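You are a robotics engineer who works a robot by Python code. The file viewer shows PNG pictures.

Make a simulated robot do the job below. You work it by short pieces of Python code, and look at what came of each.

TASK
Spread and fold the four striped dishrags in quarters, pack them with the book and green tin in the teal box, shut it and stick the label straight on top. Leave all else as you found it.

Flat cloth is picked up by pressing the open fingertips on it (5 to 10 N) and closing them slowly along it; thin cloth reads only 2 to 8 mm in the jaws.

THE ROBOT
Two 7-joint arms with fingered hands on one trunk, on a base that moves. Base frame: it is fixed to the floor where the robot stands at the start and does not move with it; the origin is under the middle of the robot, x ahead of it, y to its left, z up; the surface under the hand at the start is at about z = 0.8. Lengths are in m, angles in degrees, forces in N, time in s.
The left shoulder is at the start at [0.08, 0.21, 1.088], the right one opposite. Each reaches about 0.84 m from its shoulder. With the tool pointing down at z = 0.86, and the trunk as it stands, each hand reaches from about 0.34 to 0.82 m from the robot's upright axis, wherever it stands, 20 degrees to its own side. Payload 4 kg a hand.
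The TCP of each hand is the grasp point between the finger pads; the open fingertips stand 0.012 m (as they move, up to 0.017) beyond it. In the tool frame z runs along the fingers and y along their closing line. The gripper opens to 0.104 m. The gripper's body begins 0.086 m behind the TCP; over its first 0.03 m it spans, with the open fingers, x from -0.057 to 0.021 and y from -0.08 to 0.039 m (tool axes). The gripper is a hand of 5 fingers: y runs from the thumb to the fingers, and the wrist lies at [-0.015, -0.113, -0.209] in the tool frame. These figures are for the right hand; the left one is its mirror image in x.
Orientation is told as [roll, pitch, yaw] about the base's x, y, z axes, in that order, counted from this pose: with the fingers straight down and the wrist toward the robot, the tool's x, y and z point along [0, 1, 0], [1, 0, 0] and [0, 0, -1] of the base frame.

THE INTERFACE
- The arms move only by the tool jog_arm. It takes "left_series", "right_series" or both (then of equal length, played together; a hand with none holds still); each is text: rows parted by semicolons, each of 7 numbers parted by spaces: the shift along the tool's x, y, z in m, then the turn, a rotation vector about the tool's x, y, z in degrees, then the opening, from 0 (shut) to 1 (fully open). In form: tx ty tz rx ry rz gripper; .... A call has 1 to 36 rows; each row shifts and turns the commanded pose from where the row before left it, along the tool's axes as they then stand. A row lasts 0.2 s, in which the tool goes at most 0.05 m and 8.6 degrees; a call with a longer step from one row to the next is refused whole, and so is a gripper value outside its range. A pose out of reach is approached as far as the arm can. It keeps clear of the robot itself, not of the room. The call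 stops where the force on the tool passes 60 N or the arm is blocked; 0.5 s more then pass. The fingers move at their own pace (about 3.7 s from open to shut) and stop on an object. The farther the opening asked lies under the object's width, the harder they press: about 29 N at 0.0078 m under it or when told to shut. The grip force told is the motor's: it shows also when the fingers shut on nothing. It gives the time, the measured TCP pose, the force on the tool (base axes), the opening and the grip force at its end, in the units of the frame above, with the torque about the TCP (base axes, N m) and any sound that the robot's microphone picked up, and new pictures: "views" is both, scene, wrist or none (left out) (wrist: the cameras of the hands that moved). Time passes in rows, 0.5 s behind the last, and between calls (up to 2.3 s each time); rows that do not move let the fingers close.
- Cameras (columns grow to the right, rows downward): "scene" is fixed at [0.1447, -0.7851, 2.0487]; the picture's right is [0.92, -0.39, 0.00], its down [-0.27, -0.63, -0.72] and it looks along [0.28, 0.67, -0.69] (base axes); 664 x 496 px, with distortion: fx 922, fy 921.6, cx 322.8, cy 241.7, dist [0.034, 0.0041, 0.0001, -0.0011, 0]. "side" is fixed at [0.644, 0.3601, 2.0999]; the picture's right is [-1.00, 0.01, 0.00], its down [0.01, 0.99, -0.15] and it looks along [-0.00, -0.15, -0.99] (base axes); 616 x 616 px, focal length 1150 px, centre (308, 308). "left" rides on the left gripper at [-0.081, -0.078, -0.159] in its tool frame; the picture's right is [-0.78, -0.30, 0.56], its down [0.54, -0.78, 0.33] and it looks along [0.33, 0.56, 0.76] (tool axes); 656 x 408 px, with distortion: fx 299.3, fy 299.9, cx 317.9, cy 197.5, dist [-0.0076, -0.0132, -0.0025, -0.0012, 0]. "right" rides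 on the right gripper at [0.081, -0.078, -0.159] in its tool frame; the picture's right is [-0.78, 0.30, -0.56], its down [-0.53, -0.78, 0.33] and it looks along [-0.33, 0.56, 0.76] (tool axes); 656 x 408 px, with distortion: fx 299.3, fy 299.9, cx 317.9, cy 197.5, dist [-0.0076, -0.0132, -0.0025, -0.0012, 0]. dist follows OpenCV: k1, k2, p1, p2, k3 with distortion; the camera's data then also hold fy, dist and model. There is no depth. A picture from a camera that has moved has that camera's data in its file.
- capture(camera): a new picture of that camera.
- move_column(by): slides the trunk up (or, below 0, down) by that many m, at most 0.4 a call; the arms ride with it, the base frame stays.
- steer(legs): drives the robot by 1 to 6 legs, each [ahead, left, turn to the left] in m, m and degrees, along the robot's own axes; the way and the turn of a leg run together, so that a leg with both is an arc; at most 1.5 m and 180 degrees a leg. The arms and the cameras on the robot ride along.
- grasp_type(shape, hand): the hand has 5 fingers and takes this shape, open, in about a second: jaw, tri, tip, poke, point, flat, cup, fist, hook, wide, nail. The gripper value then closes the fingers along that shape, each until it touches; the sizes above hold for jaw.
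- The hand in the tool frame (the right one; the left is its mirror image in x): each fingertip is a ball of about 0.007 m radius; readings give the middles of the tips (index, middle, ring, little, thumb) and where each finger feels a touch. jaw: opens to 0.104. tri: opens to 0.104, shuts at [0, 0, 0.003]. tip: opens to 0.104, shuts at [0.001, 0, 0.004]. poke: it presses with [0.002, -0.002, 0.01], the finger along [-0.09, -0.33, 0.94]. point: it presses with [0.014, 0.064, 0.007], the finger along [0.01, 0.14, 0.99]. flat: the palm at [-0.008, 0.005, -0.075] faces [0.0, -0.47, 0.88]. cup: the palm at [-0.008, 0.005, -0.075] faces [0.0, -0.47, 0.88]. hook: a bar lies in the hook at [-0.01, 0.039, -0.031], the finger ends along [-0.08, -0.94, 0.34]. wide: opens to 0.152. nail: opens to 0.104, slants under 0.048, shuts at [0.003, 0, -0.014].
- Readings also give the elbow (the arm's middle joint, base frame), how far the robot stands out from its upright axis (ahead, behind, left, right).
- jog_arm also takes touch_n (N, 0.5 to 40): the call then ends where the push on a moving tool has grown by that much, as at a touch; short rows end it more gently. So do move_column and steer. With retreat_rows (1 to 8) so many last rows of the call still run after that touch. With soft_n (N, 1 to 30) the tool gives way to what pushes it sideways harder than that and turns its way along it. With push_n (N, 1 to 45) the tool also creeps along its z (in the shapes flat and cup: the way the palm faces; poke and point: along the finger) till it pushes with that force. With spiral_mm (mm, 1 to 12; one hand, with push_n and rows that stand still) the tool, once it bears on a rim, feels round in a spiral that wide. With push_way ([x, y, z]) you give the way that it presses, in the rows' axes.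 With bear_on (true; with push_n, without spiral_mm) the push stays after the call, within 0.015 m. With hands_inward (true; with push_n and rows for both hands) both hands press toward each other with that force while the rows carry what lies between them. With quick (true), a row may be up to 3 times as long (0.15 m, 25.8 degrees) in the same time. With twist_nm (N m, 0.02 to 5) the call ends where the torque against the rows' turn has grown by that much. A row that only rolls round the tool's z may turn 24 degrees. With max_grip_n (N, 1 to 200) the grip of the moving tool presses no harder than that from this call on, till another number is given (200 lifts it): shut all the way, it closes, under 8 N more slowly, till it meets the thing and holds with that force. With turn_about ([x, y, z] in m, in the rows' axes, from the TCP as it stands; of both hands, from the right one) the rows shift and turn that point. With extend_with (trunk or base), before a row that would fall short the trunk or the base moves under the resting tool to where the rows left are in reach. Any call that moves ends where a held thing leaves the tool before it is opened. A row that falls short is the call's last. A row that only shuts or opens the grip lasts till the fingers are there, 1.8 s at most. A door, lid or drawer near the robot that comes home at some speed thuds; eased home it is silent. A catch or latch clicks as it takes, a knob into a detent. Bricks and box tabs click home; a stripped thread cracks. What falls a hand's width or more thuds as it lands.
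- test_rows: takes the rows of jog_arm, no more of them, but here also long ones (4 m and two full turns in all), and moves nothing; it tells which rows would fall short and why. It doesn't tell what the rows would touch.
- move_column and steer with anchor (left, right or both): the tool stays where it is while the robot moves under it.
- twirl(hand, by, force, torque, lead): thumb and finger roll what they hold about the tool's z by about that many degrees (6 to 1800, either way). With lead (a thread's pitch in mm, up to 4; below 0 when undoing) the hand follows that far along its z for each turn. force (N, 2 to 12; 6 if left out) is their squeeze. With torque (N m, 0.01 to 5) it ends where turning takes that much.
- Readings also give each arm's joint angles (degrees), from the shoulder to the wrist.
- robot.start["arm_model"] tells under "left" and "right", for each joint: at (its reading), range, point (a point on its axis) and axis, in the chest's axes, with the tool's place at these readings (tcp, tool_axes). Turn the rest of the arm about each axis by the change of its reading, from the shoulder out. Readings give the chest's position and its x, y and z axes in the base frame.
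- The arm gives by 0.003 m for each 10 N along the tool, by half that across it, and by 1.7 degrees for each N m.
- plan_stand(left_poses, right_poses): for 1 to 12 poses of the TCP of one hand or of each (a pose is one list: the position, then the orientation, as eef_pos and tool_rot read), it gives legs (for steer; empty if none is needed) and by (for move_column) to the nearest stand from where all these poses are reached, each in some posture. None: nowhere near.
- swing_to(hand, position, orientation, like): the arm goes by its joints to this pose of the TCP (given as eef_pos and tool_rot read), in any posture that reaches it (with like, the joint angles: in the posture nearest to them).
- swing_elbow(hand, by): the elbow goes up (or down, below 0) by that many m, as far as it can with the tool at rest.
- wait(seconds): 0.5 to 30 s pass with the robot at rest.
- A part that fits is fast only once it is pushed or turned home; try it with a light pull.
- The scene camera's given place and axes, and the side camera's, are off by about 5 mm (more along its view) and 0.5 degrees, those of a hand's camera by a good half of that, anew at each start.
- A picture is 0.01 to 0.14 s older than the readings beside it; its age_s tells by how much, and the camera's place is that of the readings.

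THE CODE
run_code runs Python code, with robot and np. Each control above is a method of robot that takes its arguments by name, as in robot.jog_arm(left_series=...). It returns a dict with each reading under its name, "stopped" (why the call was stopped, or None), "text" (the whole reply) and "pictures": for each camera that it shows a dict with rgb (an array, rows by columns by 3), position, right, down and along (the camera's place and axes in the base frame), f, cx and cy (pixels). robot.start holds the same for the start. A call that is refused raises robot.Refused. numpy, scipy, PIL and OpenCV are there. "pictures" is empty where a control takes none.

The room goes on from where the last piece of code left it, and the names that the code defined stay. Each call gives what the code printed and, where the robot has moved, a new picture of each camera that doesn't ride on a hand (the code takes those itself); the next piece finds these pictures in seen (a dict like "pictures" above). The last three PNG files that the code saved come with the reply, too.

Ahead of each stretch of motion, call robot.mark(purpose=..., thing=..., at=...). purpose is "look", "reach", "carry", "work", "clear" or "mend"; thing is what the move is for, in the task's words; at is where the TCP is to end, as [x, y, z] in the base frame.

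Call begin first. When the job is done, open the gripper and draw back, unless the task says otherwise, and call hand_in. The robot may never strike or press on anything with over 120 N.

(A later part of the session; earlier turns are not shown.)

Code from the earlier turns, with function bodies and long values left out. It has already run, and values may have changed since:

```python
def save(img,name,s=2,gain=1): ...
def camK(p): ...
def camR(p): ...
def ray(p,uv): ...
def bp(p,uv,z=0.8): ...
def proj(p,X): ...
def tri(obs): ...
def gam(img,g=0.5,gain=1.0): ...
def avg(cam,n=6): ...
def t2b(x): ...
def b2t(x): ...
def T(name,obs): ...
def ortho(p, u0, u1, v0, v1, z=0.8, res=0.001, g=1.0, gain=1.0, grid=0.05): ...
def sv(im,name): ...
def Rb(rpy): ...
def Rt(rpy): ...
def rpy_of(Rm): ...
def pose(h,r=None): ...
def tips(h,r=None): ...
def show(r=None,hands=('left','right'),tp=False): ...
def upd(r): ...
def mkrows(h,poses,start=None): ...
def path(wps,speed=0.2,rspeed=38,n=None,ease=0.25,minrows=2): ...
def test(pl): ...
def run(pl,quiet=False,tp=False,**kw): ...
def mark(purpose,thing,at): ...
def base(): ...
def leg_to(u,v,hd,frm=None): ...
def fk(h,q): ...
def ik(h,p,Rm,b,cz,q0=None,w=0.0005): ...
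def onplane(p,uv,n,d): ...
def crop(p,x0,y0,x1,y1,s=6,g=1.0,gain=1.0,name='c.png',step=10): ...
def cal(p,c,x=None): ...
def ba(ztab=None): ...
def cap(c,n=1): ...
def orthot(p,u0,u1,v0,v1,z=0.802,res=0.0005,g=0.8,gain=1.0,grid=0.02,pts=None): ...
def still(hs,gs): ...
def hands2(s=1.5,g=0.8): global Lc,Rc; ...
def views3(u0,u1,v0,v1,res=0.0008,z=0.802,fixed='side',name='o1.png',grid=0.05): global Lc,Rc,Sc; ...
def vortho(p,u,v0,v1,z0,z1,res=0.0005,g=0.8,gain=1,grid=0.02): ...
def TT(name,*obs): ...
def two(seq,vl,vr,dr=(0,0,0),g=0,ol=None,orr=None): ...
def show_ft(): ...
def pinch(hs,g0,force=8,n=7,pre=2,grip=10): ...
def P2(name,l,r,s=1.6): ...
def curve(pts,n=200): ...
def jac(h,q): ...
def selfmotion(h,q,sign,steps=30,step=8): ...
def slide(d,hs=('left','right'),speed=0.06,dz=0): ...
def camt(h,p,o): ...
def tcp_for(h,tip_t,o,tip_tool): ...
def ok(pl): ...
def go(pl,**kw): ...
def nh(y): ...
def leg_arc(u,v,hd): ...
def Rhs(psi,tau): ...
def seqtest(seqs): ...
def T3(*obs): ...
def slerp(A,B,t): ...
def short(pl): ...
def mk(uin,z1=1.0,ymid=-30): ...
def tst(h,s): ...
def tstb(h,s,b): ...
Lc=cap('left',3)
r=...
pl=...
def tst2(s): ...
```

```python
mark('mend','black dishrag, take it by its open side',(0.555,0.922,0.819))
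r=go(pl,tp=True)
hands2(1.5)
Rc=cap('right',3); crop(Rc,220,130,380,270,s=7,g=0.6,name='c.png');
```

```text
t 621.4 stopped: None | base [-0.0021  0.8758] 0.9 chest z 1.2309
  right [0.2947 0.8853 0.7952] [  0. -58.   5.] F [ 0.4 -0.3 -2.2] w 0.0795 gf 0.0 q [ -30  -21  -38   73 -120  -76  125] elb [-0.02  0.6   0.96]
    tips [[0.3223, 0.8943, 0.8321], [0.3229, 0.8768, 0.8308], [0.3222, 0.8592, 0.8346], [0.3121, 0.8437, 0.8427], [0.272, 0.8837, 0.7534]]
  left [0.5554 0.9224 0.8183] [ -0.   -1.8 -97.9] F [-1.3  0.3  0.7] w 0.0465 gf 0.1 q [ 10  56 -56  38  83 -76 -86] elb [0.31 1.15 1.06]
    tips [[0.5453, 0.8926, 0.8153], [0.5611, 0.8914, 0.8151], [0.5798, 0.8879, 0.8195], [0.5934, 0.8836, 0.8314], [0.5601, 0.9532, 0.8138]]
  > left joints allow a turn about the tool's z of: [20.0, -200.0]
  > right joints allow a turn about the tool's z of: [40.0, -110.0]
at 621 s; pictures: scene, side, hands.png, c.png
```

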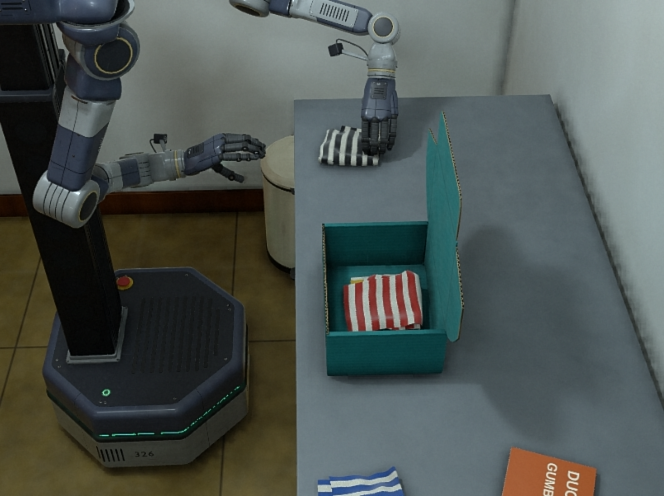

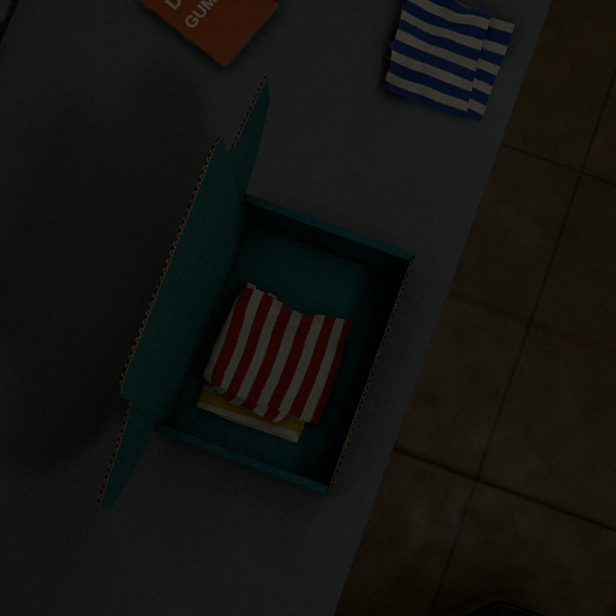

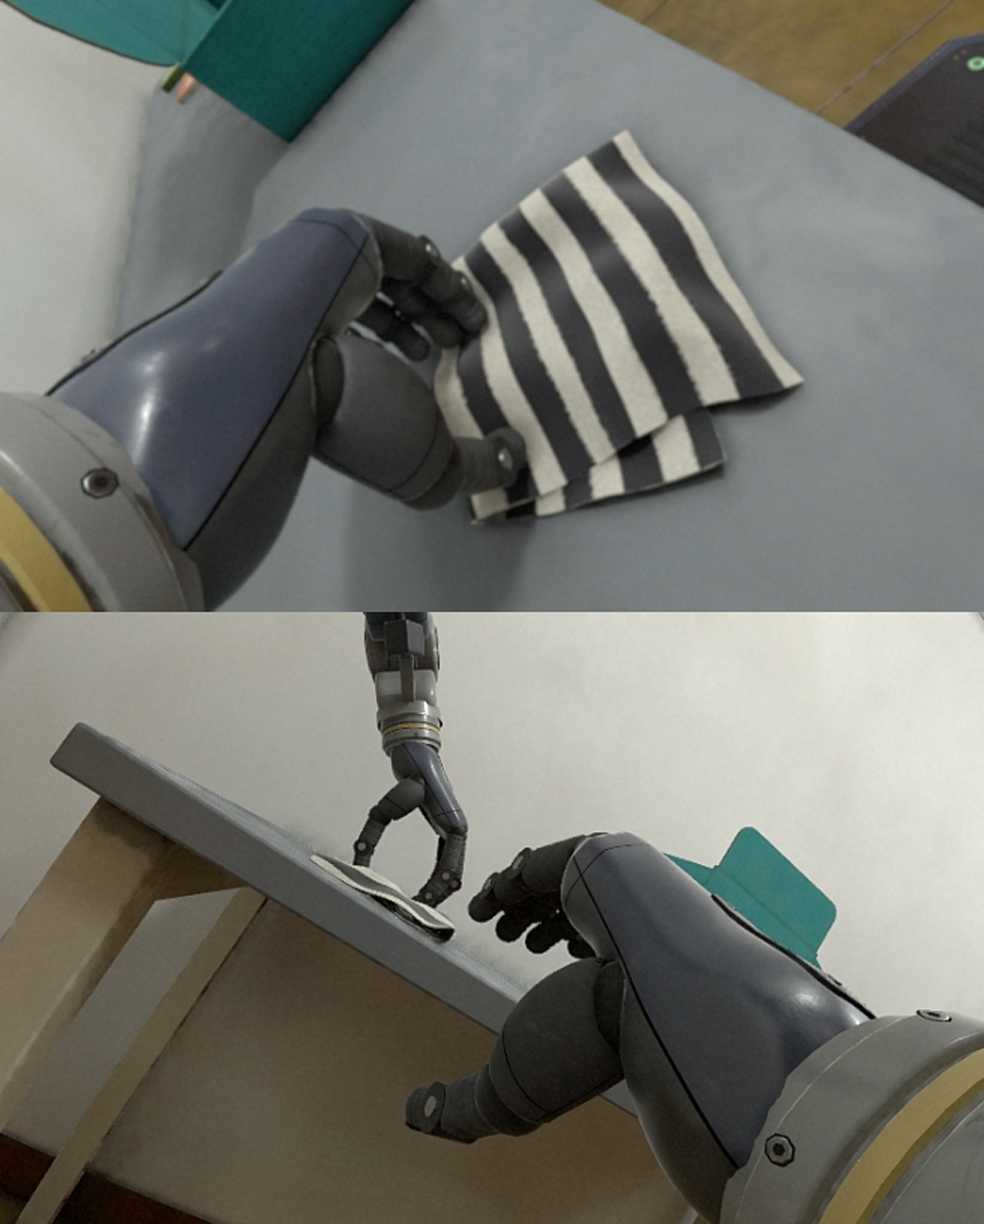

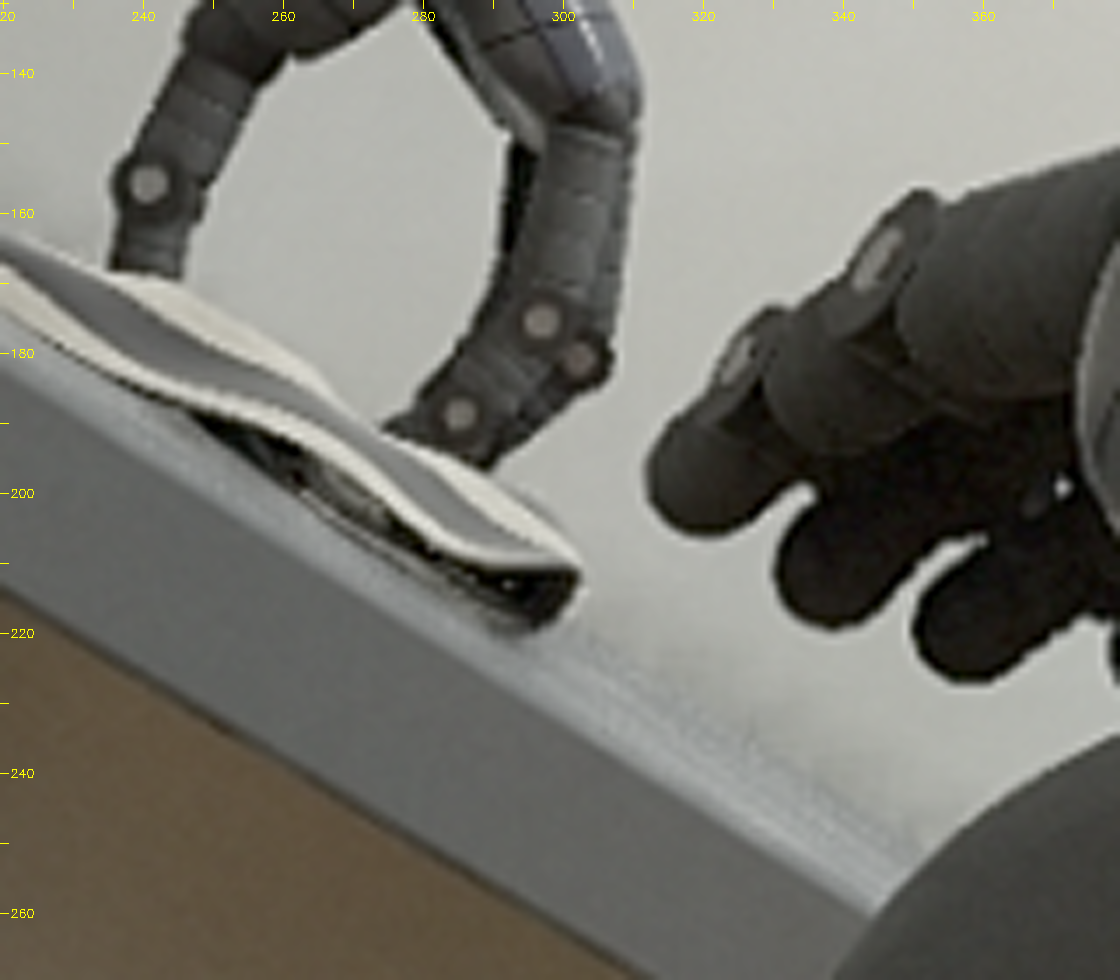

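```python
pl=path({'left':[((0.555,0.922,0.8158),(0,-2,-98),None),((0.445,0.925,0.8158),(0,-2,-84),None)]},speed=0.07,rspeed=20)
mark('mend','slide black dishrag to the table edge',(0.445,0.925,0.816))
r=go(pl,tp=True,push_n=4)
hands2(1.5)
Rc=cap('right',3); crop(Rc,170,150,370,300,s=6,g=0.5,name='c.png');
sv(np.hstack([orthot(Lc,0.30,0.52,0.80,1.04,0.806,0.0004,grid=0.02)]),'o1.png')
```

```text
t 624.0 stopped: None | base [-0.0021  0.8758] 0.9 chest z 1.2309
  left [0.4451 0.9248 0.8157] [  0.3  -2.1 -84.3] F [-1.2  2.1  3.2] w 0.047 gf 0.0 q [ 35  33 -65  81  62 -74 -60] elb [0.19 1.2  0.97]
    tips [[0.4415, 0.8946, 0.8131], [0.4579, 0.896, 0.8127], [0.4769, 0.8971, 0.8172], [0.4911, 0.8961, 0.8292], [0.4419, 0.9557, 0.8115]]
  > left joints allow a turn about the tool's z of: [140.0, -160.0]
at 624 s; pictures: scene, side, hands.png, c.png, o1.png
```

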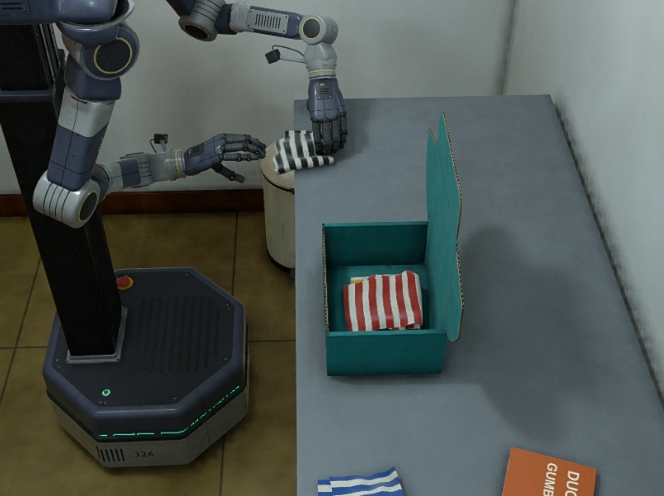

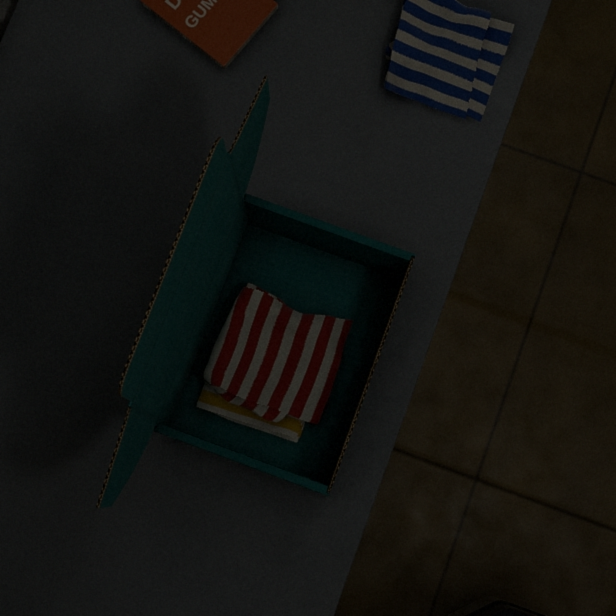

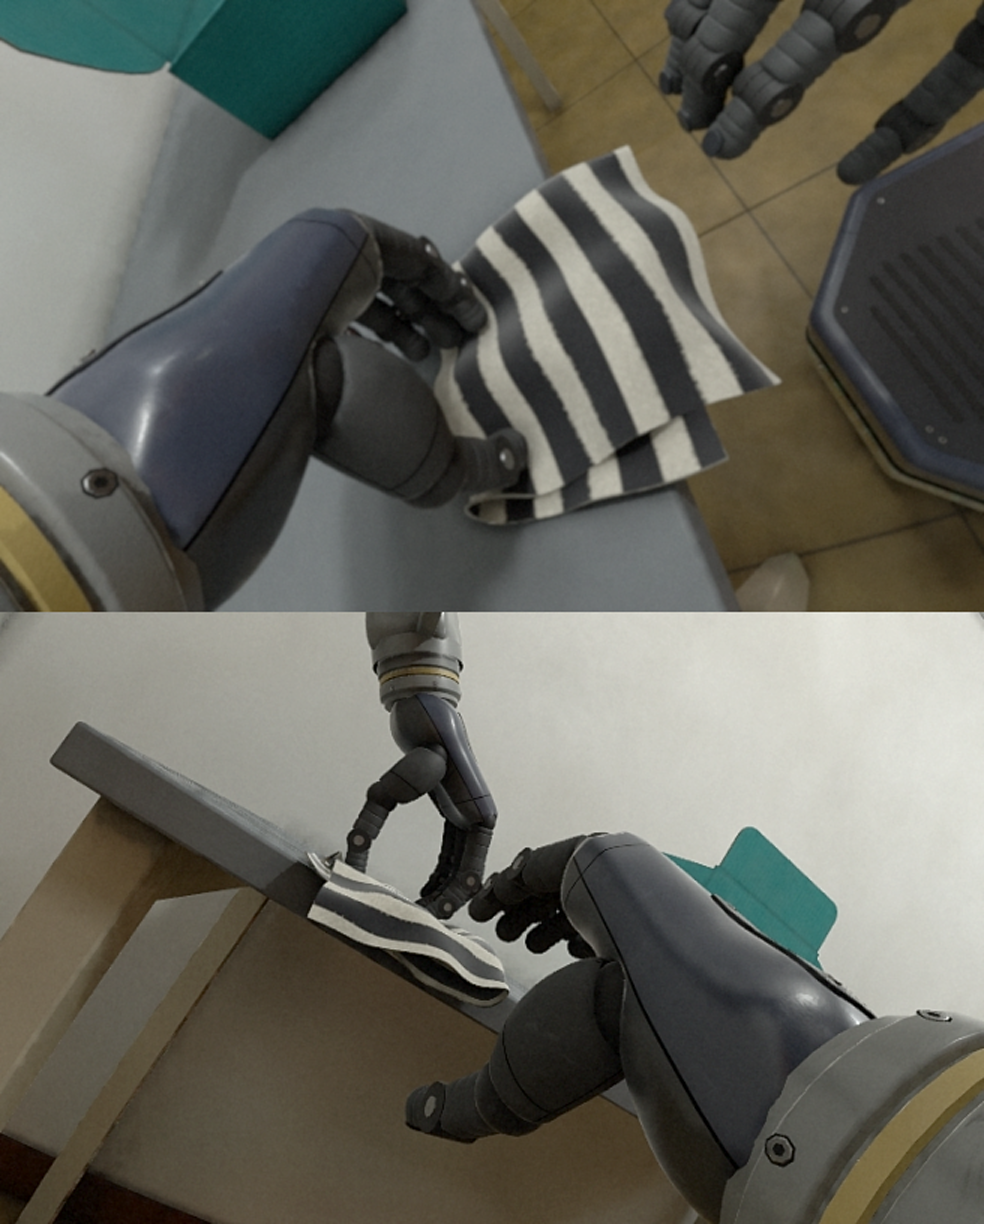

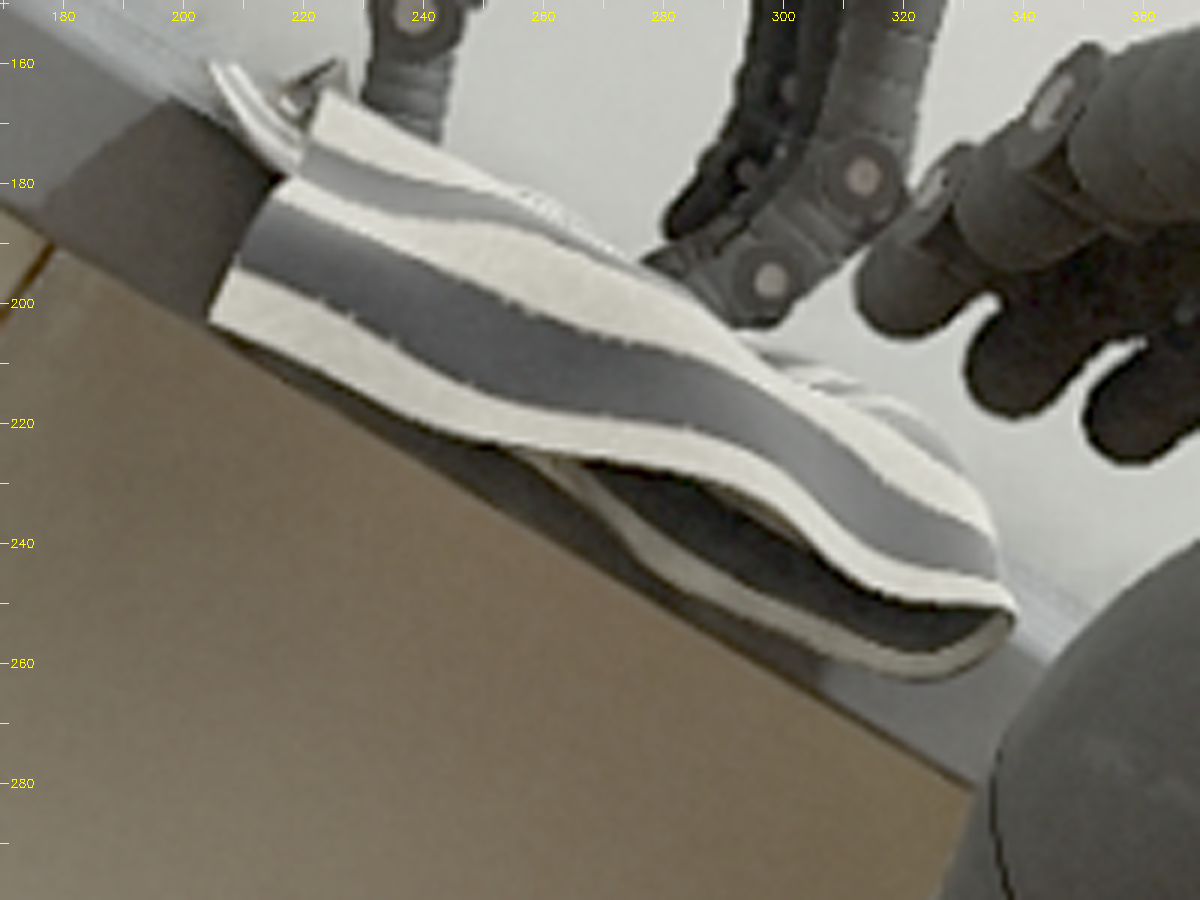

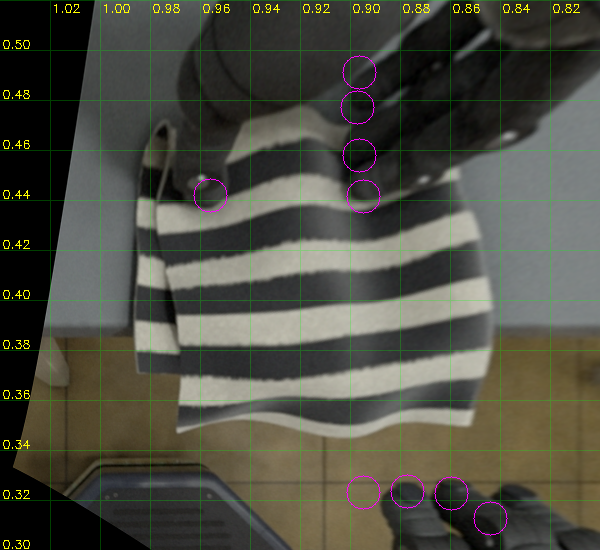

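```python
pL=pose('left')[0]; pLn=np.array([0.439,pL[1],pL[2]])
pl=path({'left':[(pLn,None,None)]*3,
         'right':[((0.355,0.908,0.802),(0,-58,4),0.8),((0.381,0.915,0.806),(0,-58,4),0.55),((0.388,0.916,0.8175),(0,-58,4),0.2)]},speed=0.06)
for g in (0.1,0.0,0.0):
    pl['right'].append((pl['right'][-1][0],pl['right'][-1][1],g)); pl['left'].append(pl['left'][-1])
print(len(pl['left']),short(pl),[round(x[2],2) for x in pl['right']])
mark('mend','black dishrag, take it by its open side',(0.388,0.916,0.8175))
r=go(pl,tp=True,max_grip_n=12)
hands2(1.5); print(r['right_fingertips'])
```

```text
15 every row is in reach [0.75, 0.76, 0.77, 0.77, 0.78, 0.79, 0.8, 0.71, 0.61, 0.47, 0.29, 0.2, 0.1, 0.0, 0.0]
t 628.5 stopped: None | base [-0.0021  0.8758] 0.9 chest z 1.2309
  left [0.4393 0.9243 0.8158] [  0.1  -2.1 -84.3] F [-0.5  0.9  3.3] w 0.0462 gf 0.1 q [ 36  32 -65  83  62 -74 -59] elb [0.18 1.19 0.97]
    tips [[0.4357, 0.8941, 0.8132], [0.4523, 0.8935, 0.8131], [0.4712, 0.8966, 0.8172], [0.4854, 0.8956, 0.8292], [0.4358, 0.9553, 0.8109]]
  right [0.3877 0.9162 0.8174] [  0.  -57.9   4. ] F [ 0.1  0.7 -3.3] w 0.0073 gf 11.8 q [ -26   -9  -36   73 -113  -66  119] elb [0.03 0.63 0.94]
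    tips [[0.3937, 0.9231, 0.8214], [0.3955, 0.9057, 0.8236], [0.393, 0.888, 0.8203], [0.3839, 0.8743, 0.8296], [0.3836, 0.9162, 0.8099]]
  > left_mean force: [-0.29, 0.92, 2.51]
  > right_mean force: [0.16, 0.63, -3.34]
  > left joints allow a turn about the tool's z of: [140.0, -150.0]
  > right joints allow a turn about the tool's z of: [80.0, -100.0]
[[0.0065, 0.0068, 0.0034], [-0.011, 0.009, 0.0027], [-0.0285, 0.0042, 0.0013], [-0.0415, 0.0068, -0.0122], [0.0003, -0.0085, 0.0006]]
at 629 s; pictures: scene, side, hands.png
```

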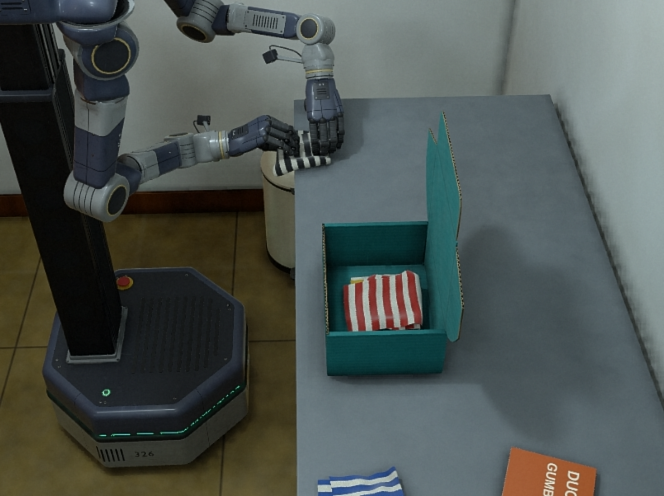

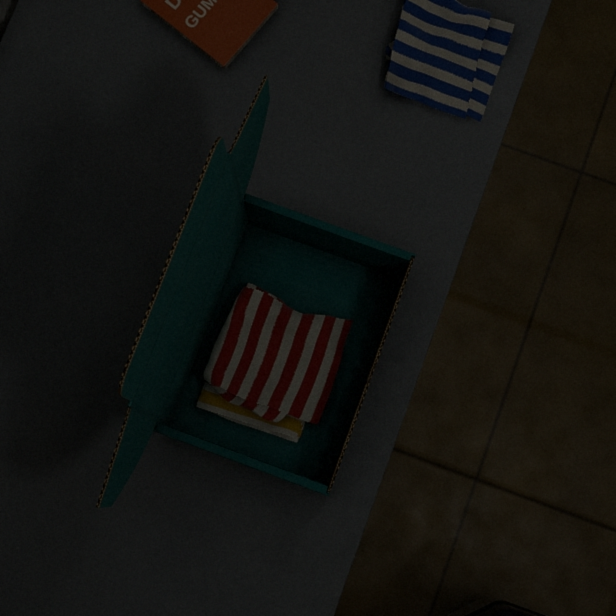

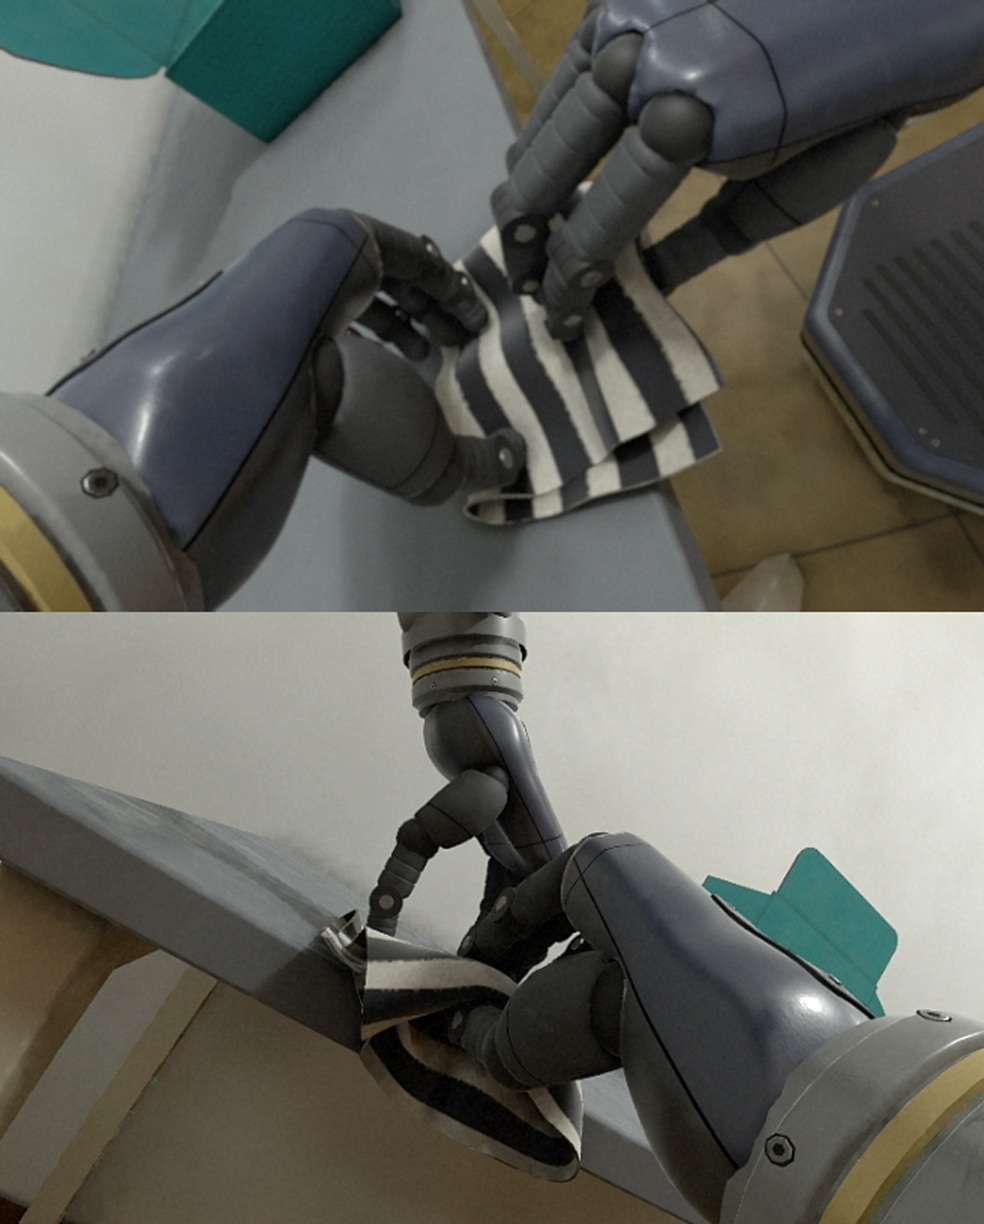

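```python
Rc=cap('right',4); crop(Rc,200,180,410,400,s=5,g=0.45,name='c.png');
Sc=cap('scene',3); crop(Sc,255,105,355,190,s=10,g=0.7,name='c2.png');
```

```text
at 629 s; pictures: c.png, c2.png
```

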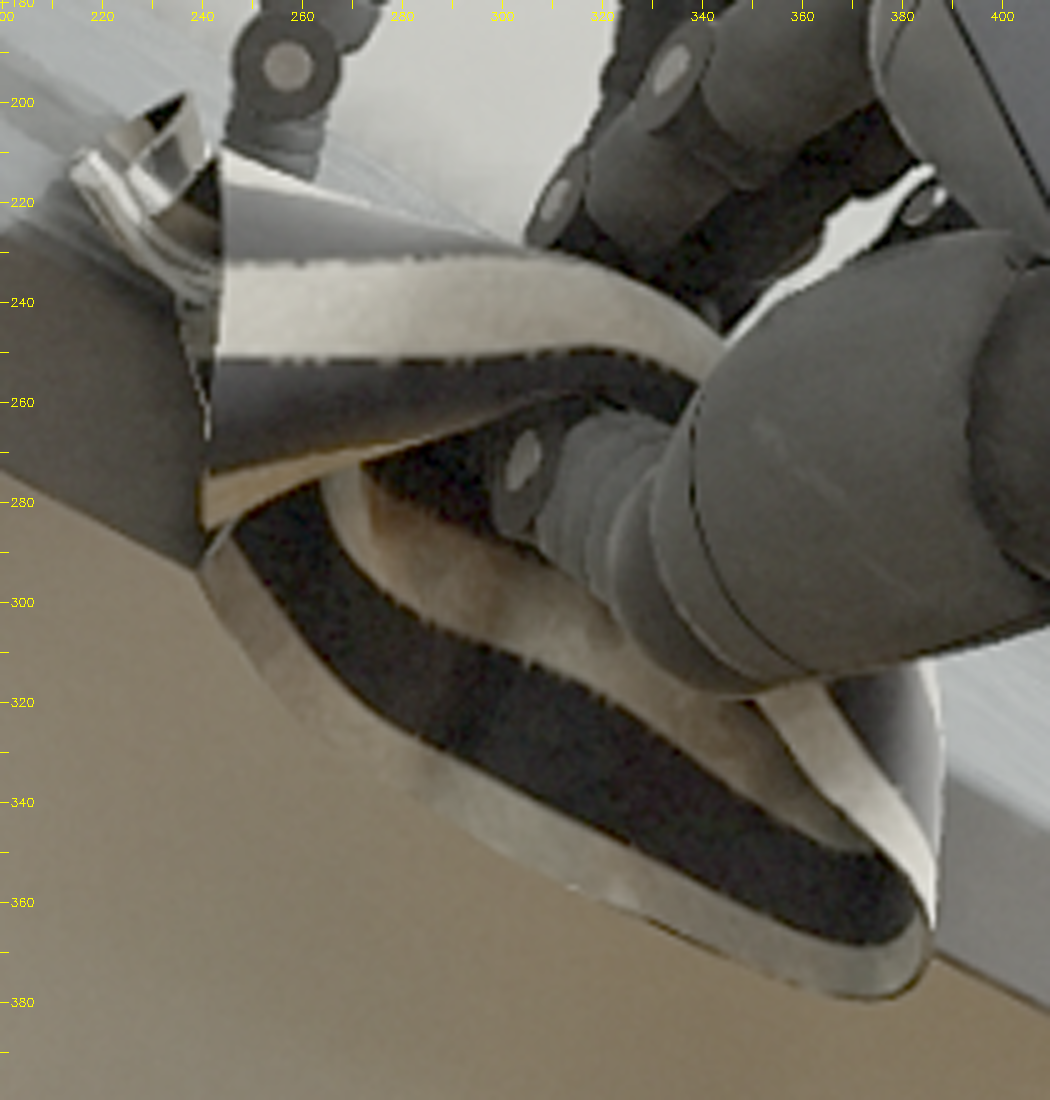

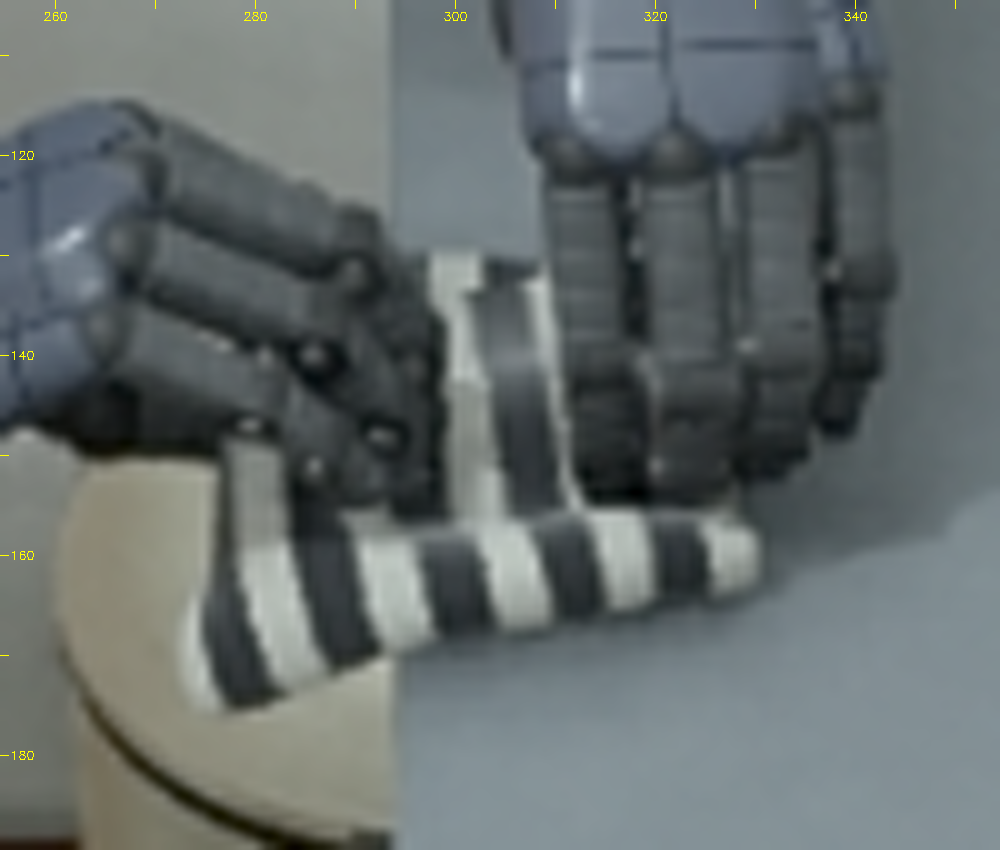

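```python
pL=pose('left')[0]; pLn=np.array([0.463,pL[1],pL[2]])
pl=path({'left':[(pL+[0.004,0,0],None,None),(pLn,None,None)],
         'right':[((0.372,0.915,0.815),None,0.35),((0.328,0.912,0.803),None,0.65)]},speed=0.06)
p0,R_=pose('right'); pl['right']=[(p0,R_,0.2)]+[(a,b,max(g,0.25)) for a,b,g in pl['right']]; pl['left']=[(pL,pose('left')[1],0.45)]+pl['left']
mark('mend','black dishrag, grip anew',(0.328,0.912,0.803))
r=go(pl,tp=True)
hands2(1.5)
Rc=cap('right',3); crop(Rc,170,150,390,320,s=5,g=0.5,name='c.png');
sv(np.hstack([orthot(Lc,0.30,0.52,0.80,1.04,0.806,0.0004,grid=0.02)]),'o1.png')
```

```text
t 631.4 stopped: None | base [-0.0021  0.8758] 0.9 chest z 1.2306
  left [0.4615 0.9244 0.8155] [  0.   -2.  -84.4] F [-2.   1.4  4.4] w 0.0476 gf 0.2 q [ 32  36 -63  77  64 -73 -60] elb [0.21 1.19 0.98]
    tips [[0.4592, 0.893, 0.8122], [0.4757, 0.8944, 0.8132], [0.4933, 0.8966, 0.8168], [0.5076, 0.8956, 0.8288], [0.458, 0.9553, 0.8106]]
  right [0.3277 0.9117 0.8031] [  0.  -57.9   4. ] F [ 1.   0.6 -2.4] w 0.0683 gf 0.0 q [ -26  -14  -42   72 -115  -75  121] elb [0.01 0.62 0.94]
    tips [[0.3522, 0.9197, 0.835], [0.3526, 0.9024, 0.836], [0.3522, 0.8851, 0.8377], [0.3431, 0.8708, 0.8454], [0.3075, 0.9104, 0.7663]]
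  > left joints allow a turn about the tool's z of: [130.0, -160.0]
  > right joints allow a turn about the tool's z of: [70.0, -110.0]
at 631 s; pictures: scene, side, hands.png, c.png, o1.png
```

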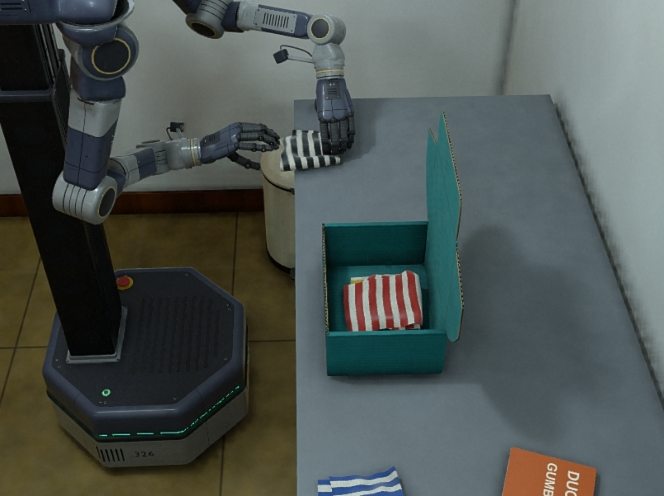

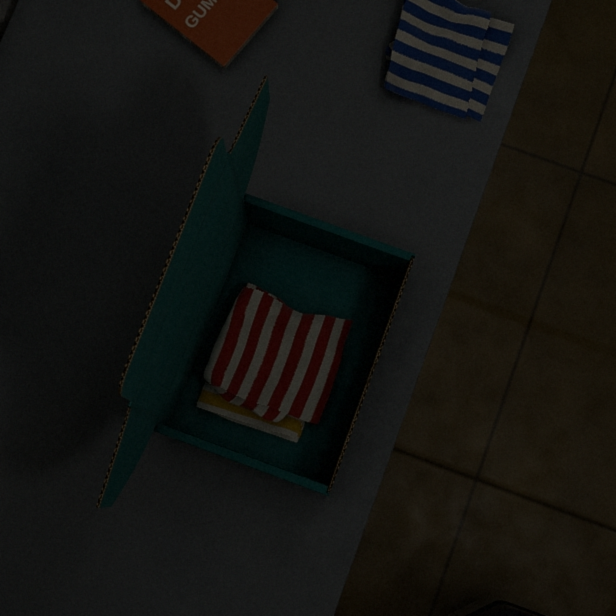

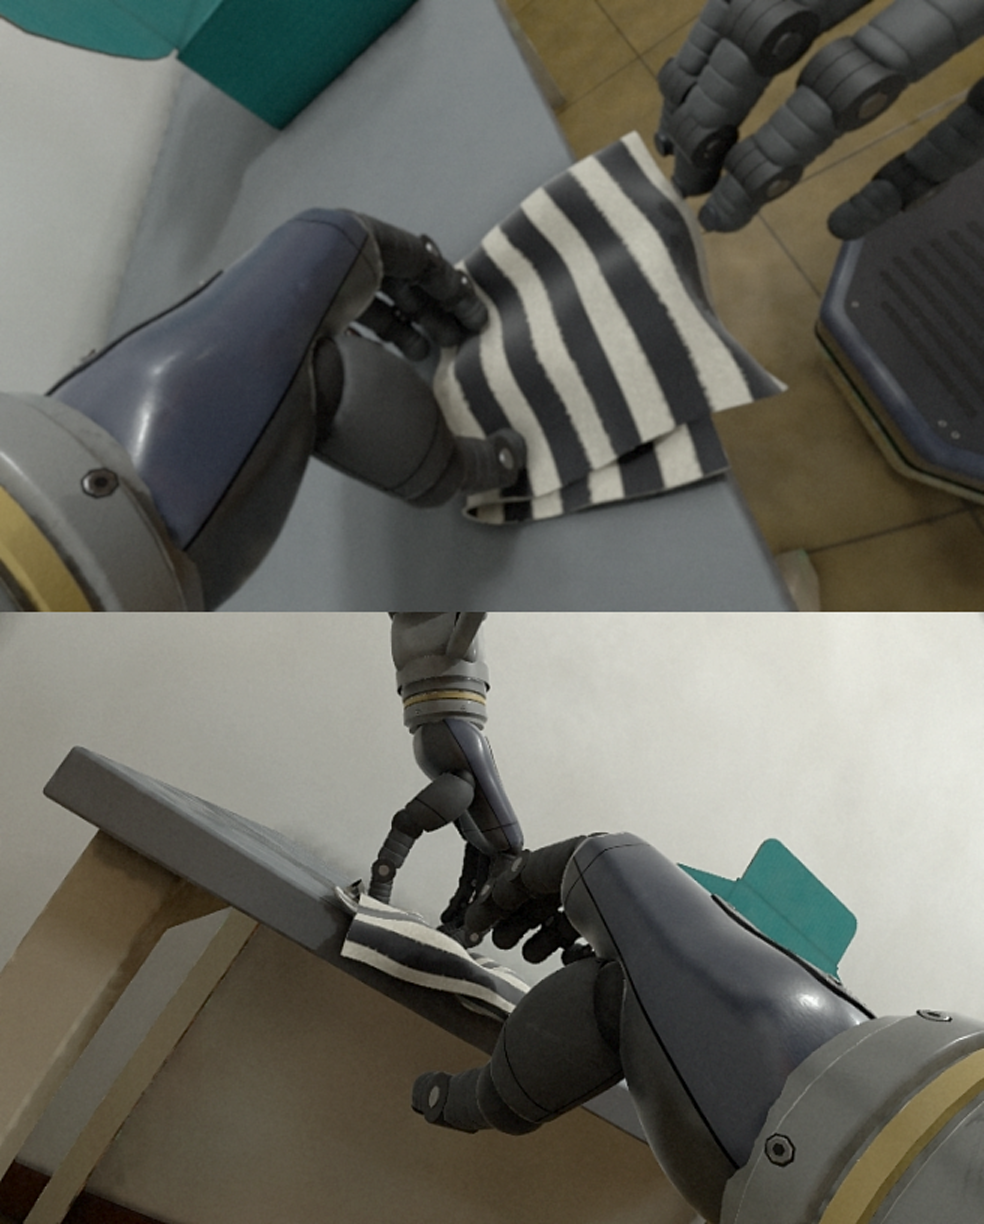

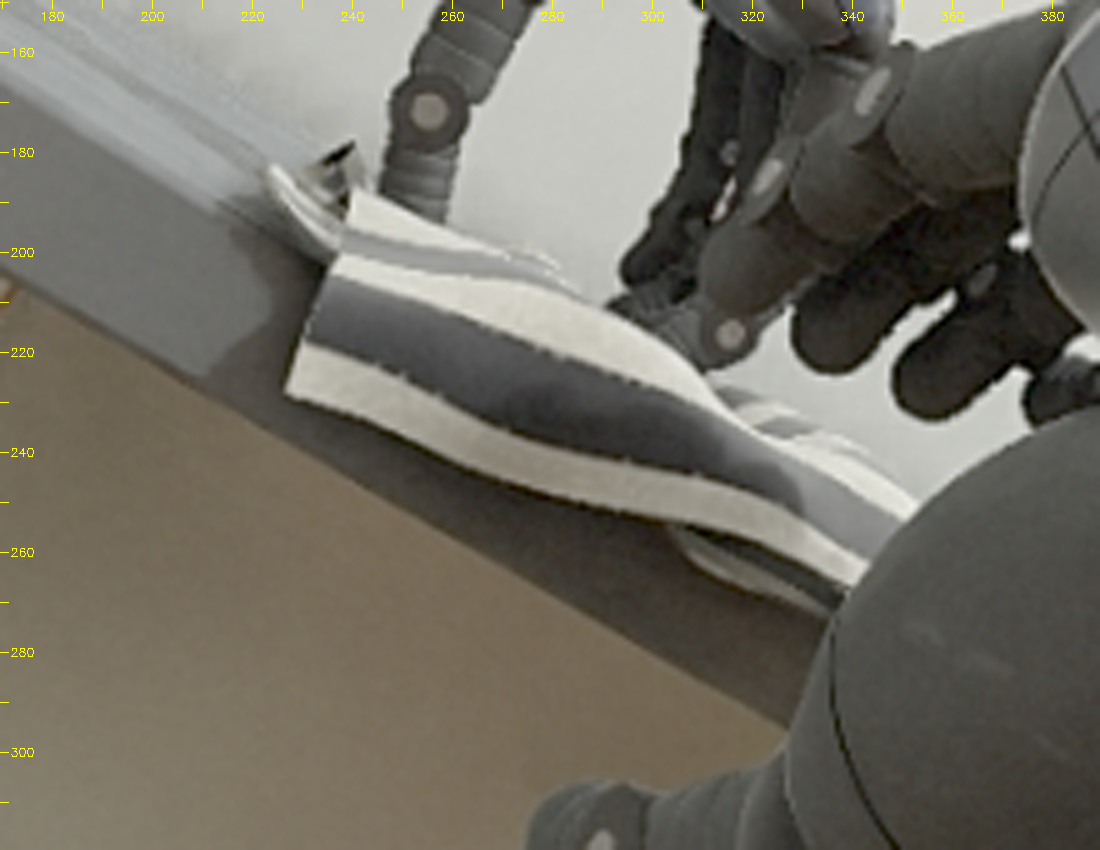

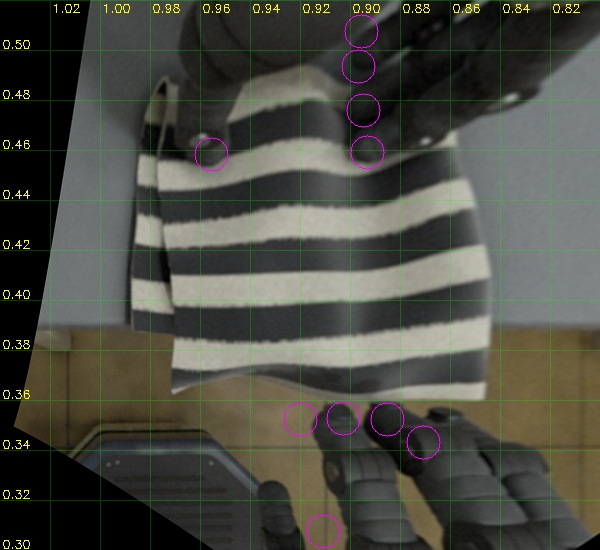

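```python
pl=path({'left':[((0.463,0.924,0.838),(0,-2,-88),0.45),((0.458,0.90,0.85),(0,-2,-130),0.42),((0.444,0.882,0.838),(0,-2,-168),0.4),((0.442,0.881,0.819),(0,-2,-172),0.4)],
         'right':[((0.315,0.91,0.80),None,0.75),((0.305,0.91,0.798),None,0.8),((0.30,0.91,0.797),None,0.8),((0.30,0.91,0.797),None,0.8)]},speed=0.12,rspeed=40)
print(len(pl['left']),short(pl))
print(tst('left',[(p,R) for p,R,g in pl['left']][1::2]+[((0.49,0.91,0.816),(0,-2,-127)),((0.47,0.93,0.816),(0,-2,-88)),((0.447,0.93,0.816),(0,-2,-80))]))
mark('mend','turn black dishrag hem side to the edge',(0.442,0.881,0.819))
r=go(pl,tp=True)
hands2(1.5)
```

```text
16 every row is in reach
every row is in reach
t 635.1 stopped: None | base [-0.0021  0.8758] 0.9 chest z 1.2307
  left [0.4427 0.8817 0.8175] [   0.2   -2.1 -171.8] F [-1.1  0.1  2.1] w 0.0423 gf 0.1 q [  -9   62  -68   30   85 -104 -135] elb [0.34 1.07 1.08]
    tips [[0.4141, 0.884, 0.8148], [0.4167, 0.8665, 0.8148], [0.4173, 0.8499, 0.8187], [0.4196, 0.8359, 0.8305], [0.4711, 0.8864, 0.813]]
  right [0.3    0.9098 0.7965] [  0.  -57.9   4. ] F [ 1.2  0.3 -2. ] w 0.0843 gf 0.1 q [ -27  -15  -46   70 -114  -80  122] elb [0.01 0.61 0.94]
    tips [[0.3283, 0.9185, 0.8344], [0.3289, 0.9011, 0.835], [0.3293, 0.8839, 0.8374], [0.3164, 0.8682, 0.8459], [0.2765, 0.9084, 0.7537]]
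  > left joints allow a turn about the tool's z of: [40.0, -240.0]
  > right joints allow a turn about the tool's z of: [70.0, -110.0]
at 635 s; pictures: scene, side, hands.png
```

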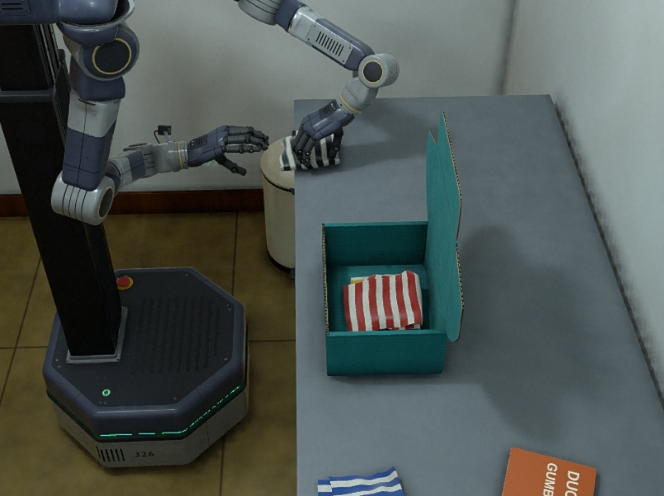

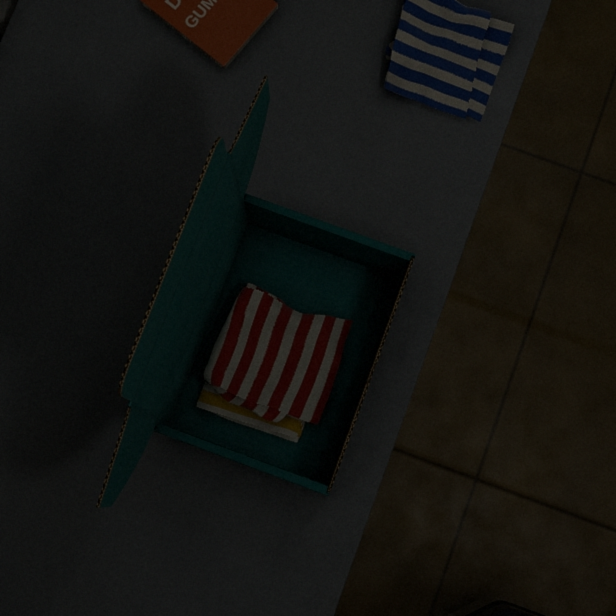

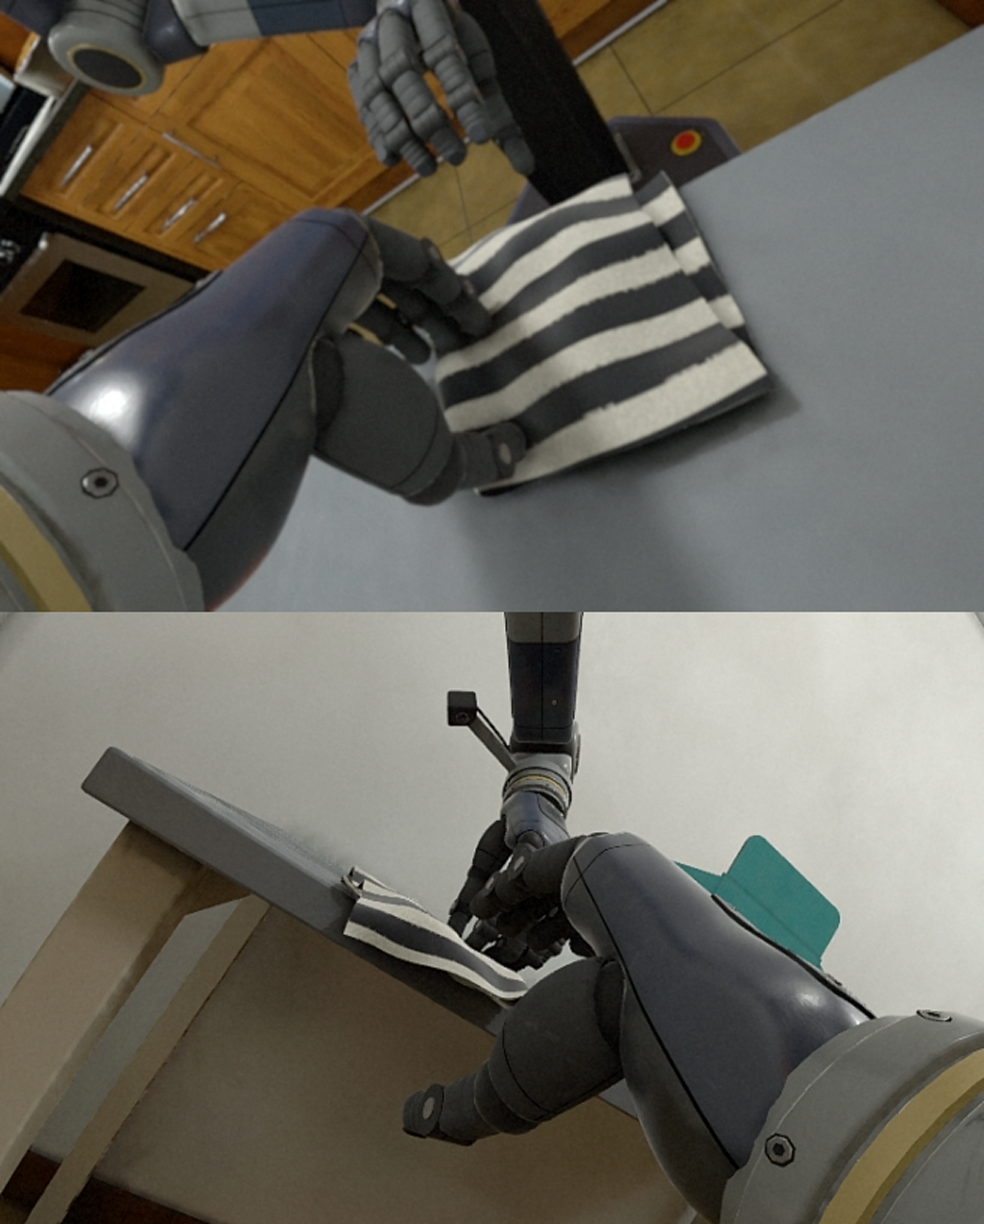

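```python
pl=path({'left':[((0.444,0.882,0.8155),(0,-2,-172),None),((0.49,0.90,0.8155),(0,-2,-152),None),((0.505,0.92,0.8155),(0,-2,-115),None),((0.485,0.93,0.8155),(0,-2,-85),None),((0.452,0.93,0.8155),(0,-2,-79),None)]},speed=0.07,rspeed=32)
print(len(pl['left']),short(pl))
mark('mend','turn black dishrag hem side to the edge',(0.452,0.93,0.816))
r=go(pl,tp=True,push_n=4)
hands2(1.5)
Rc=cap('right',3); crop(Rc,170,140,390,310,s=5,g=0.5,name='c.png');
sv(np.hstack([orthot(Lc,0.30,0.52,0.80,1.04,0.806,0.0004,grid=0.02)]),'o1.png')
```

```text
23 every row is in reach
t 640.0 stopped: None | base [-0.0021  0.8758] 0.9 chest z 1.2307
  left [0.4537 0.9309 0.8151] [  0.4  -1.8 -78.6] F [0.6 2.1 4.5] w 0.042 gf 0.1 q [ 35  31 -62  82  58 -73 -56] elb [0.18 1.19 0.97]
    tips [[0.4531, 0.9023, 0.8122], [0.4704, 0.9059, 0.8123], [0.487, 0.9073, 0.8162], [0.5007, 0.9104, 0.8281], [0.4475, 0.9591, 0.8108]]
  > left joints allow a turn about the tool's z of: [140.0, -150.0]
  off goal left [ 0.0017  0.0009 -0.0004]
at 641 s; pictures: scene, side, hands.png, c.png, o1.png
```

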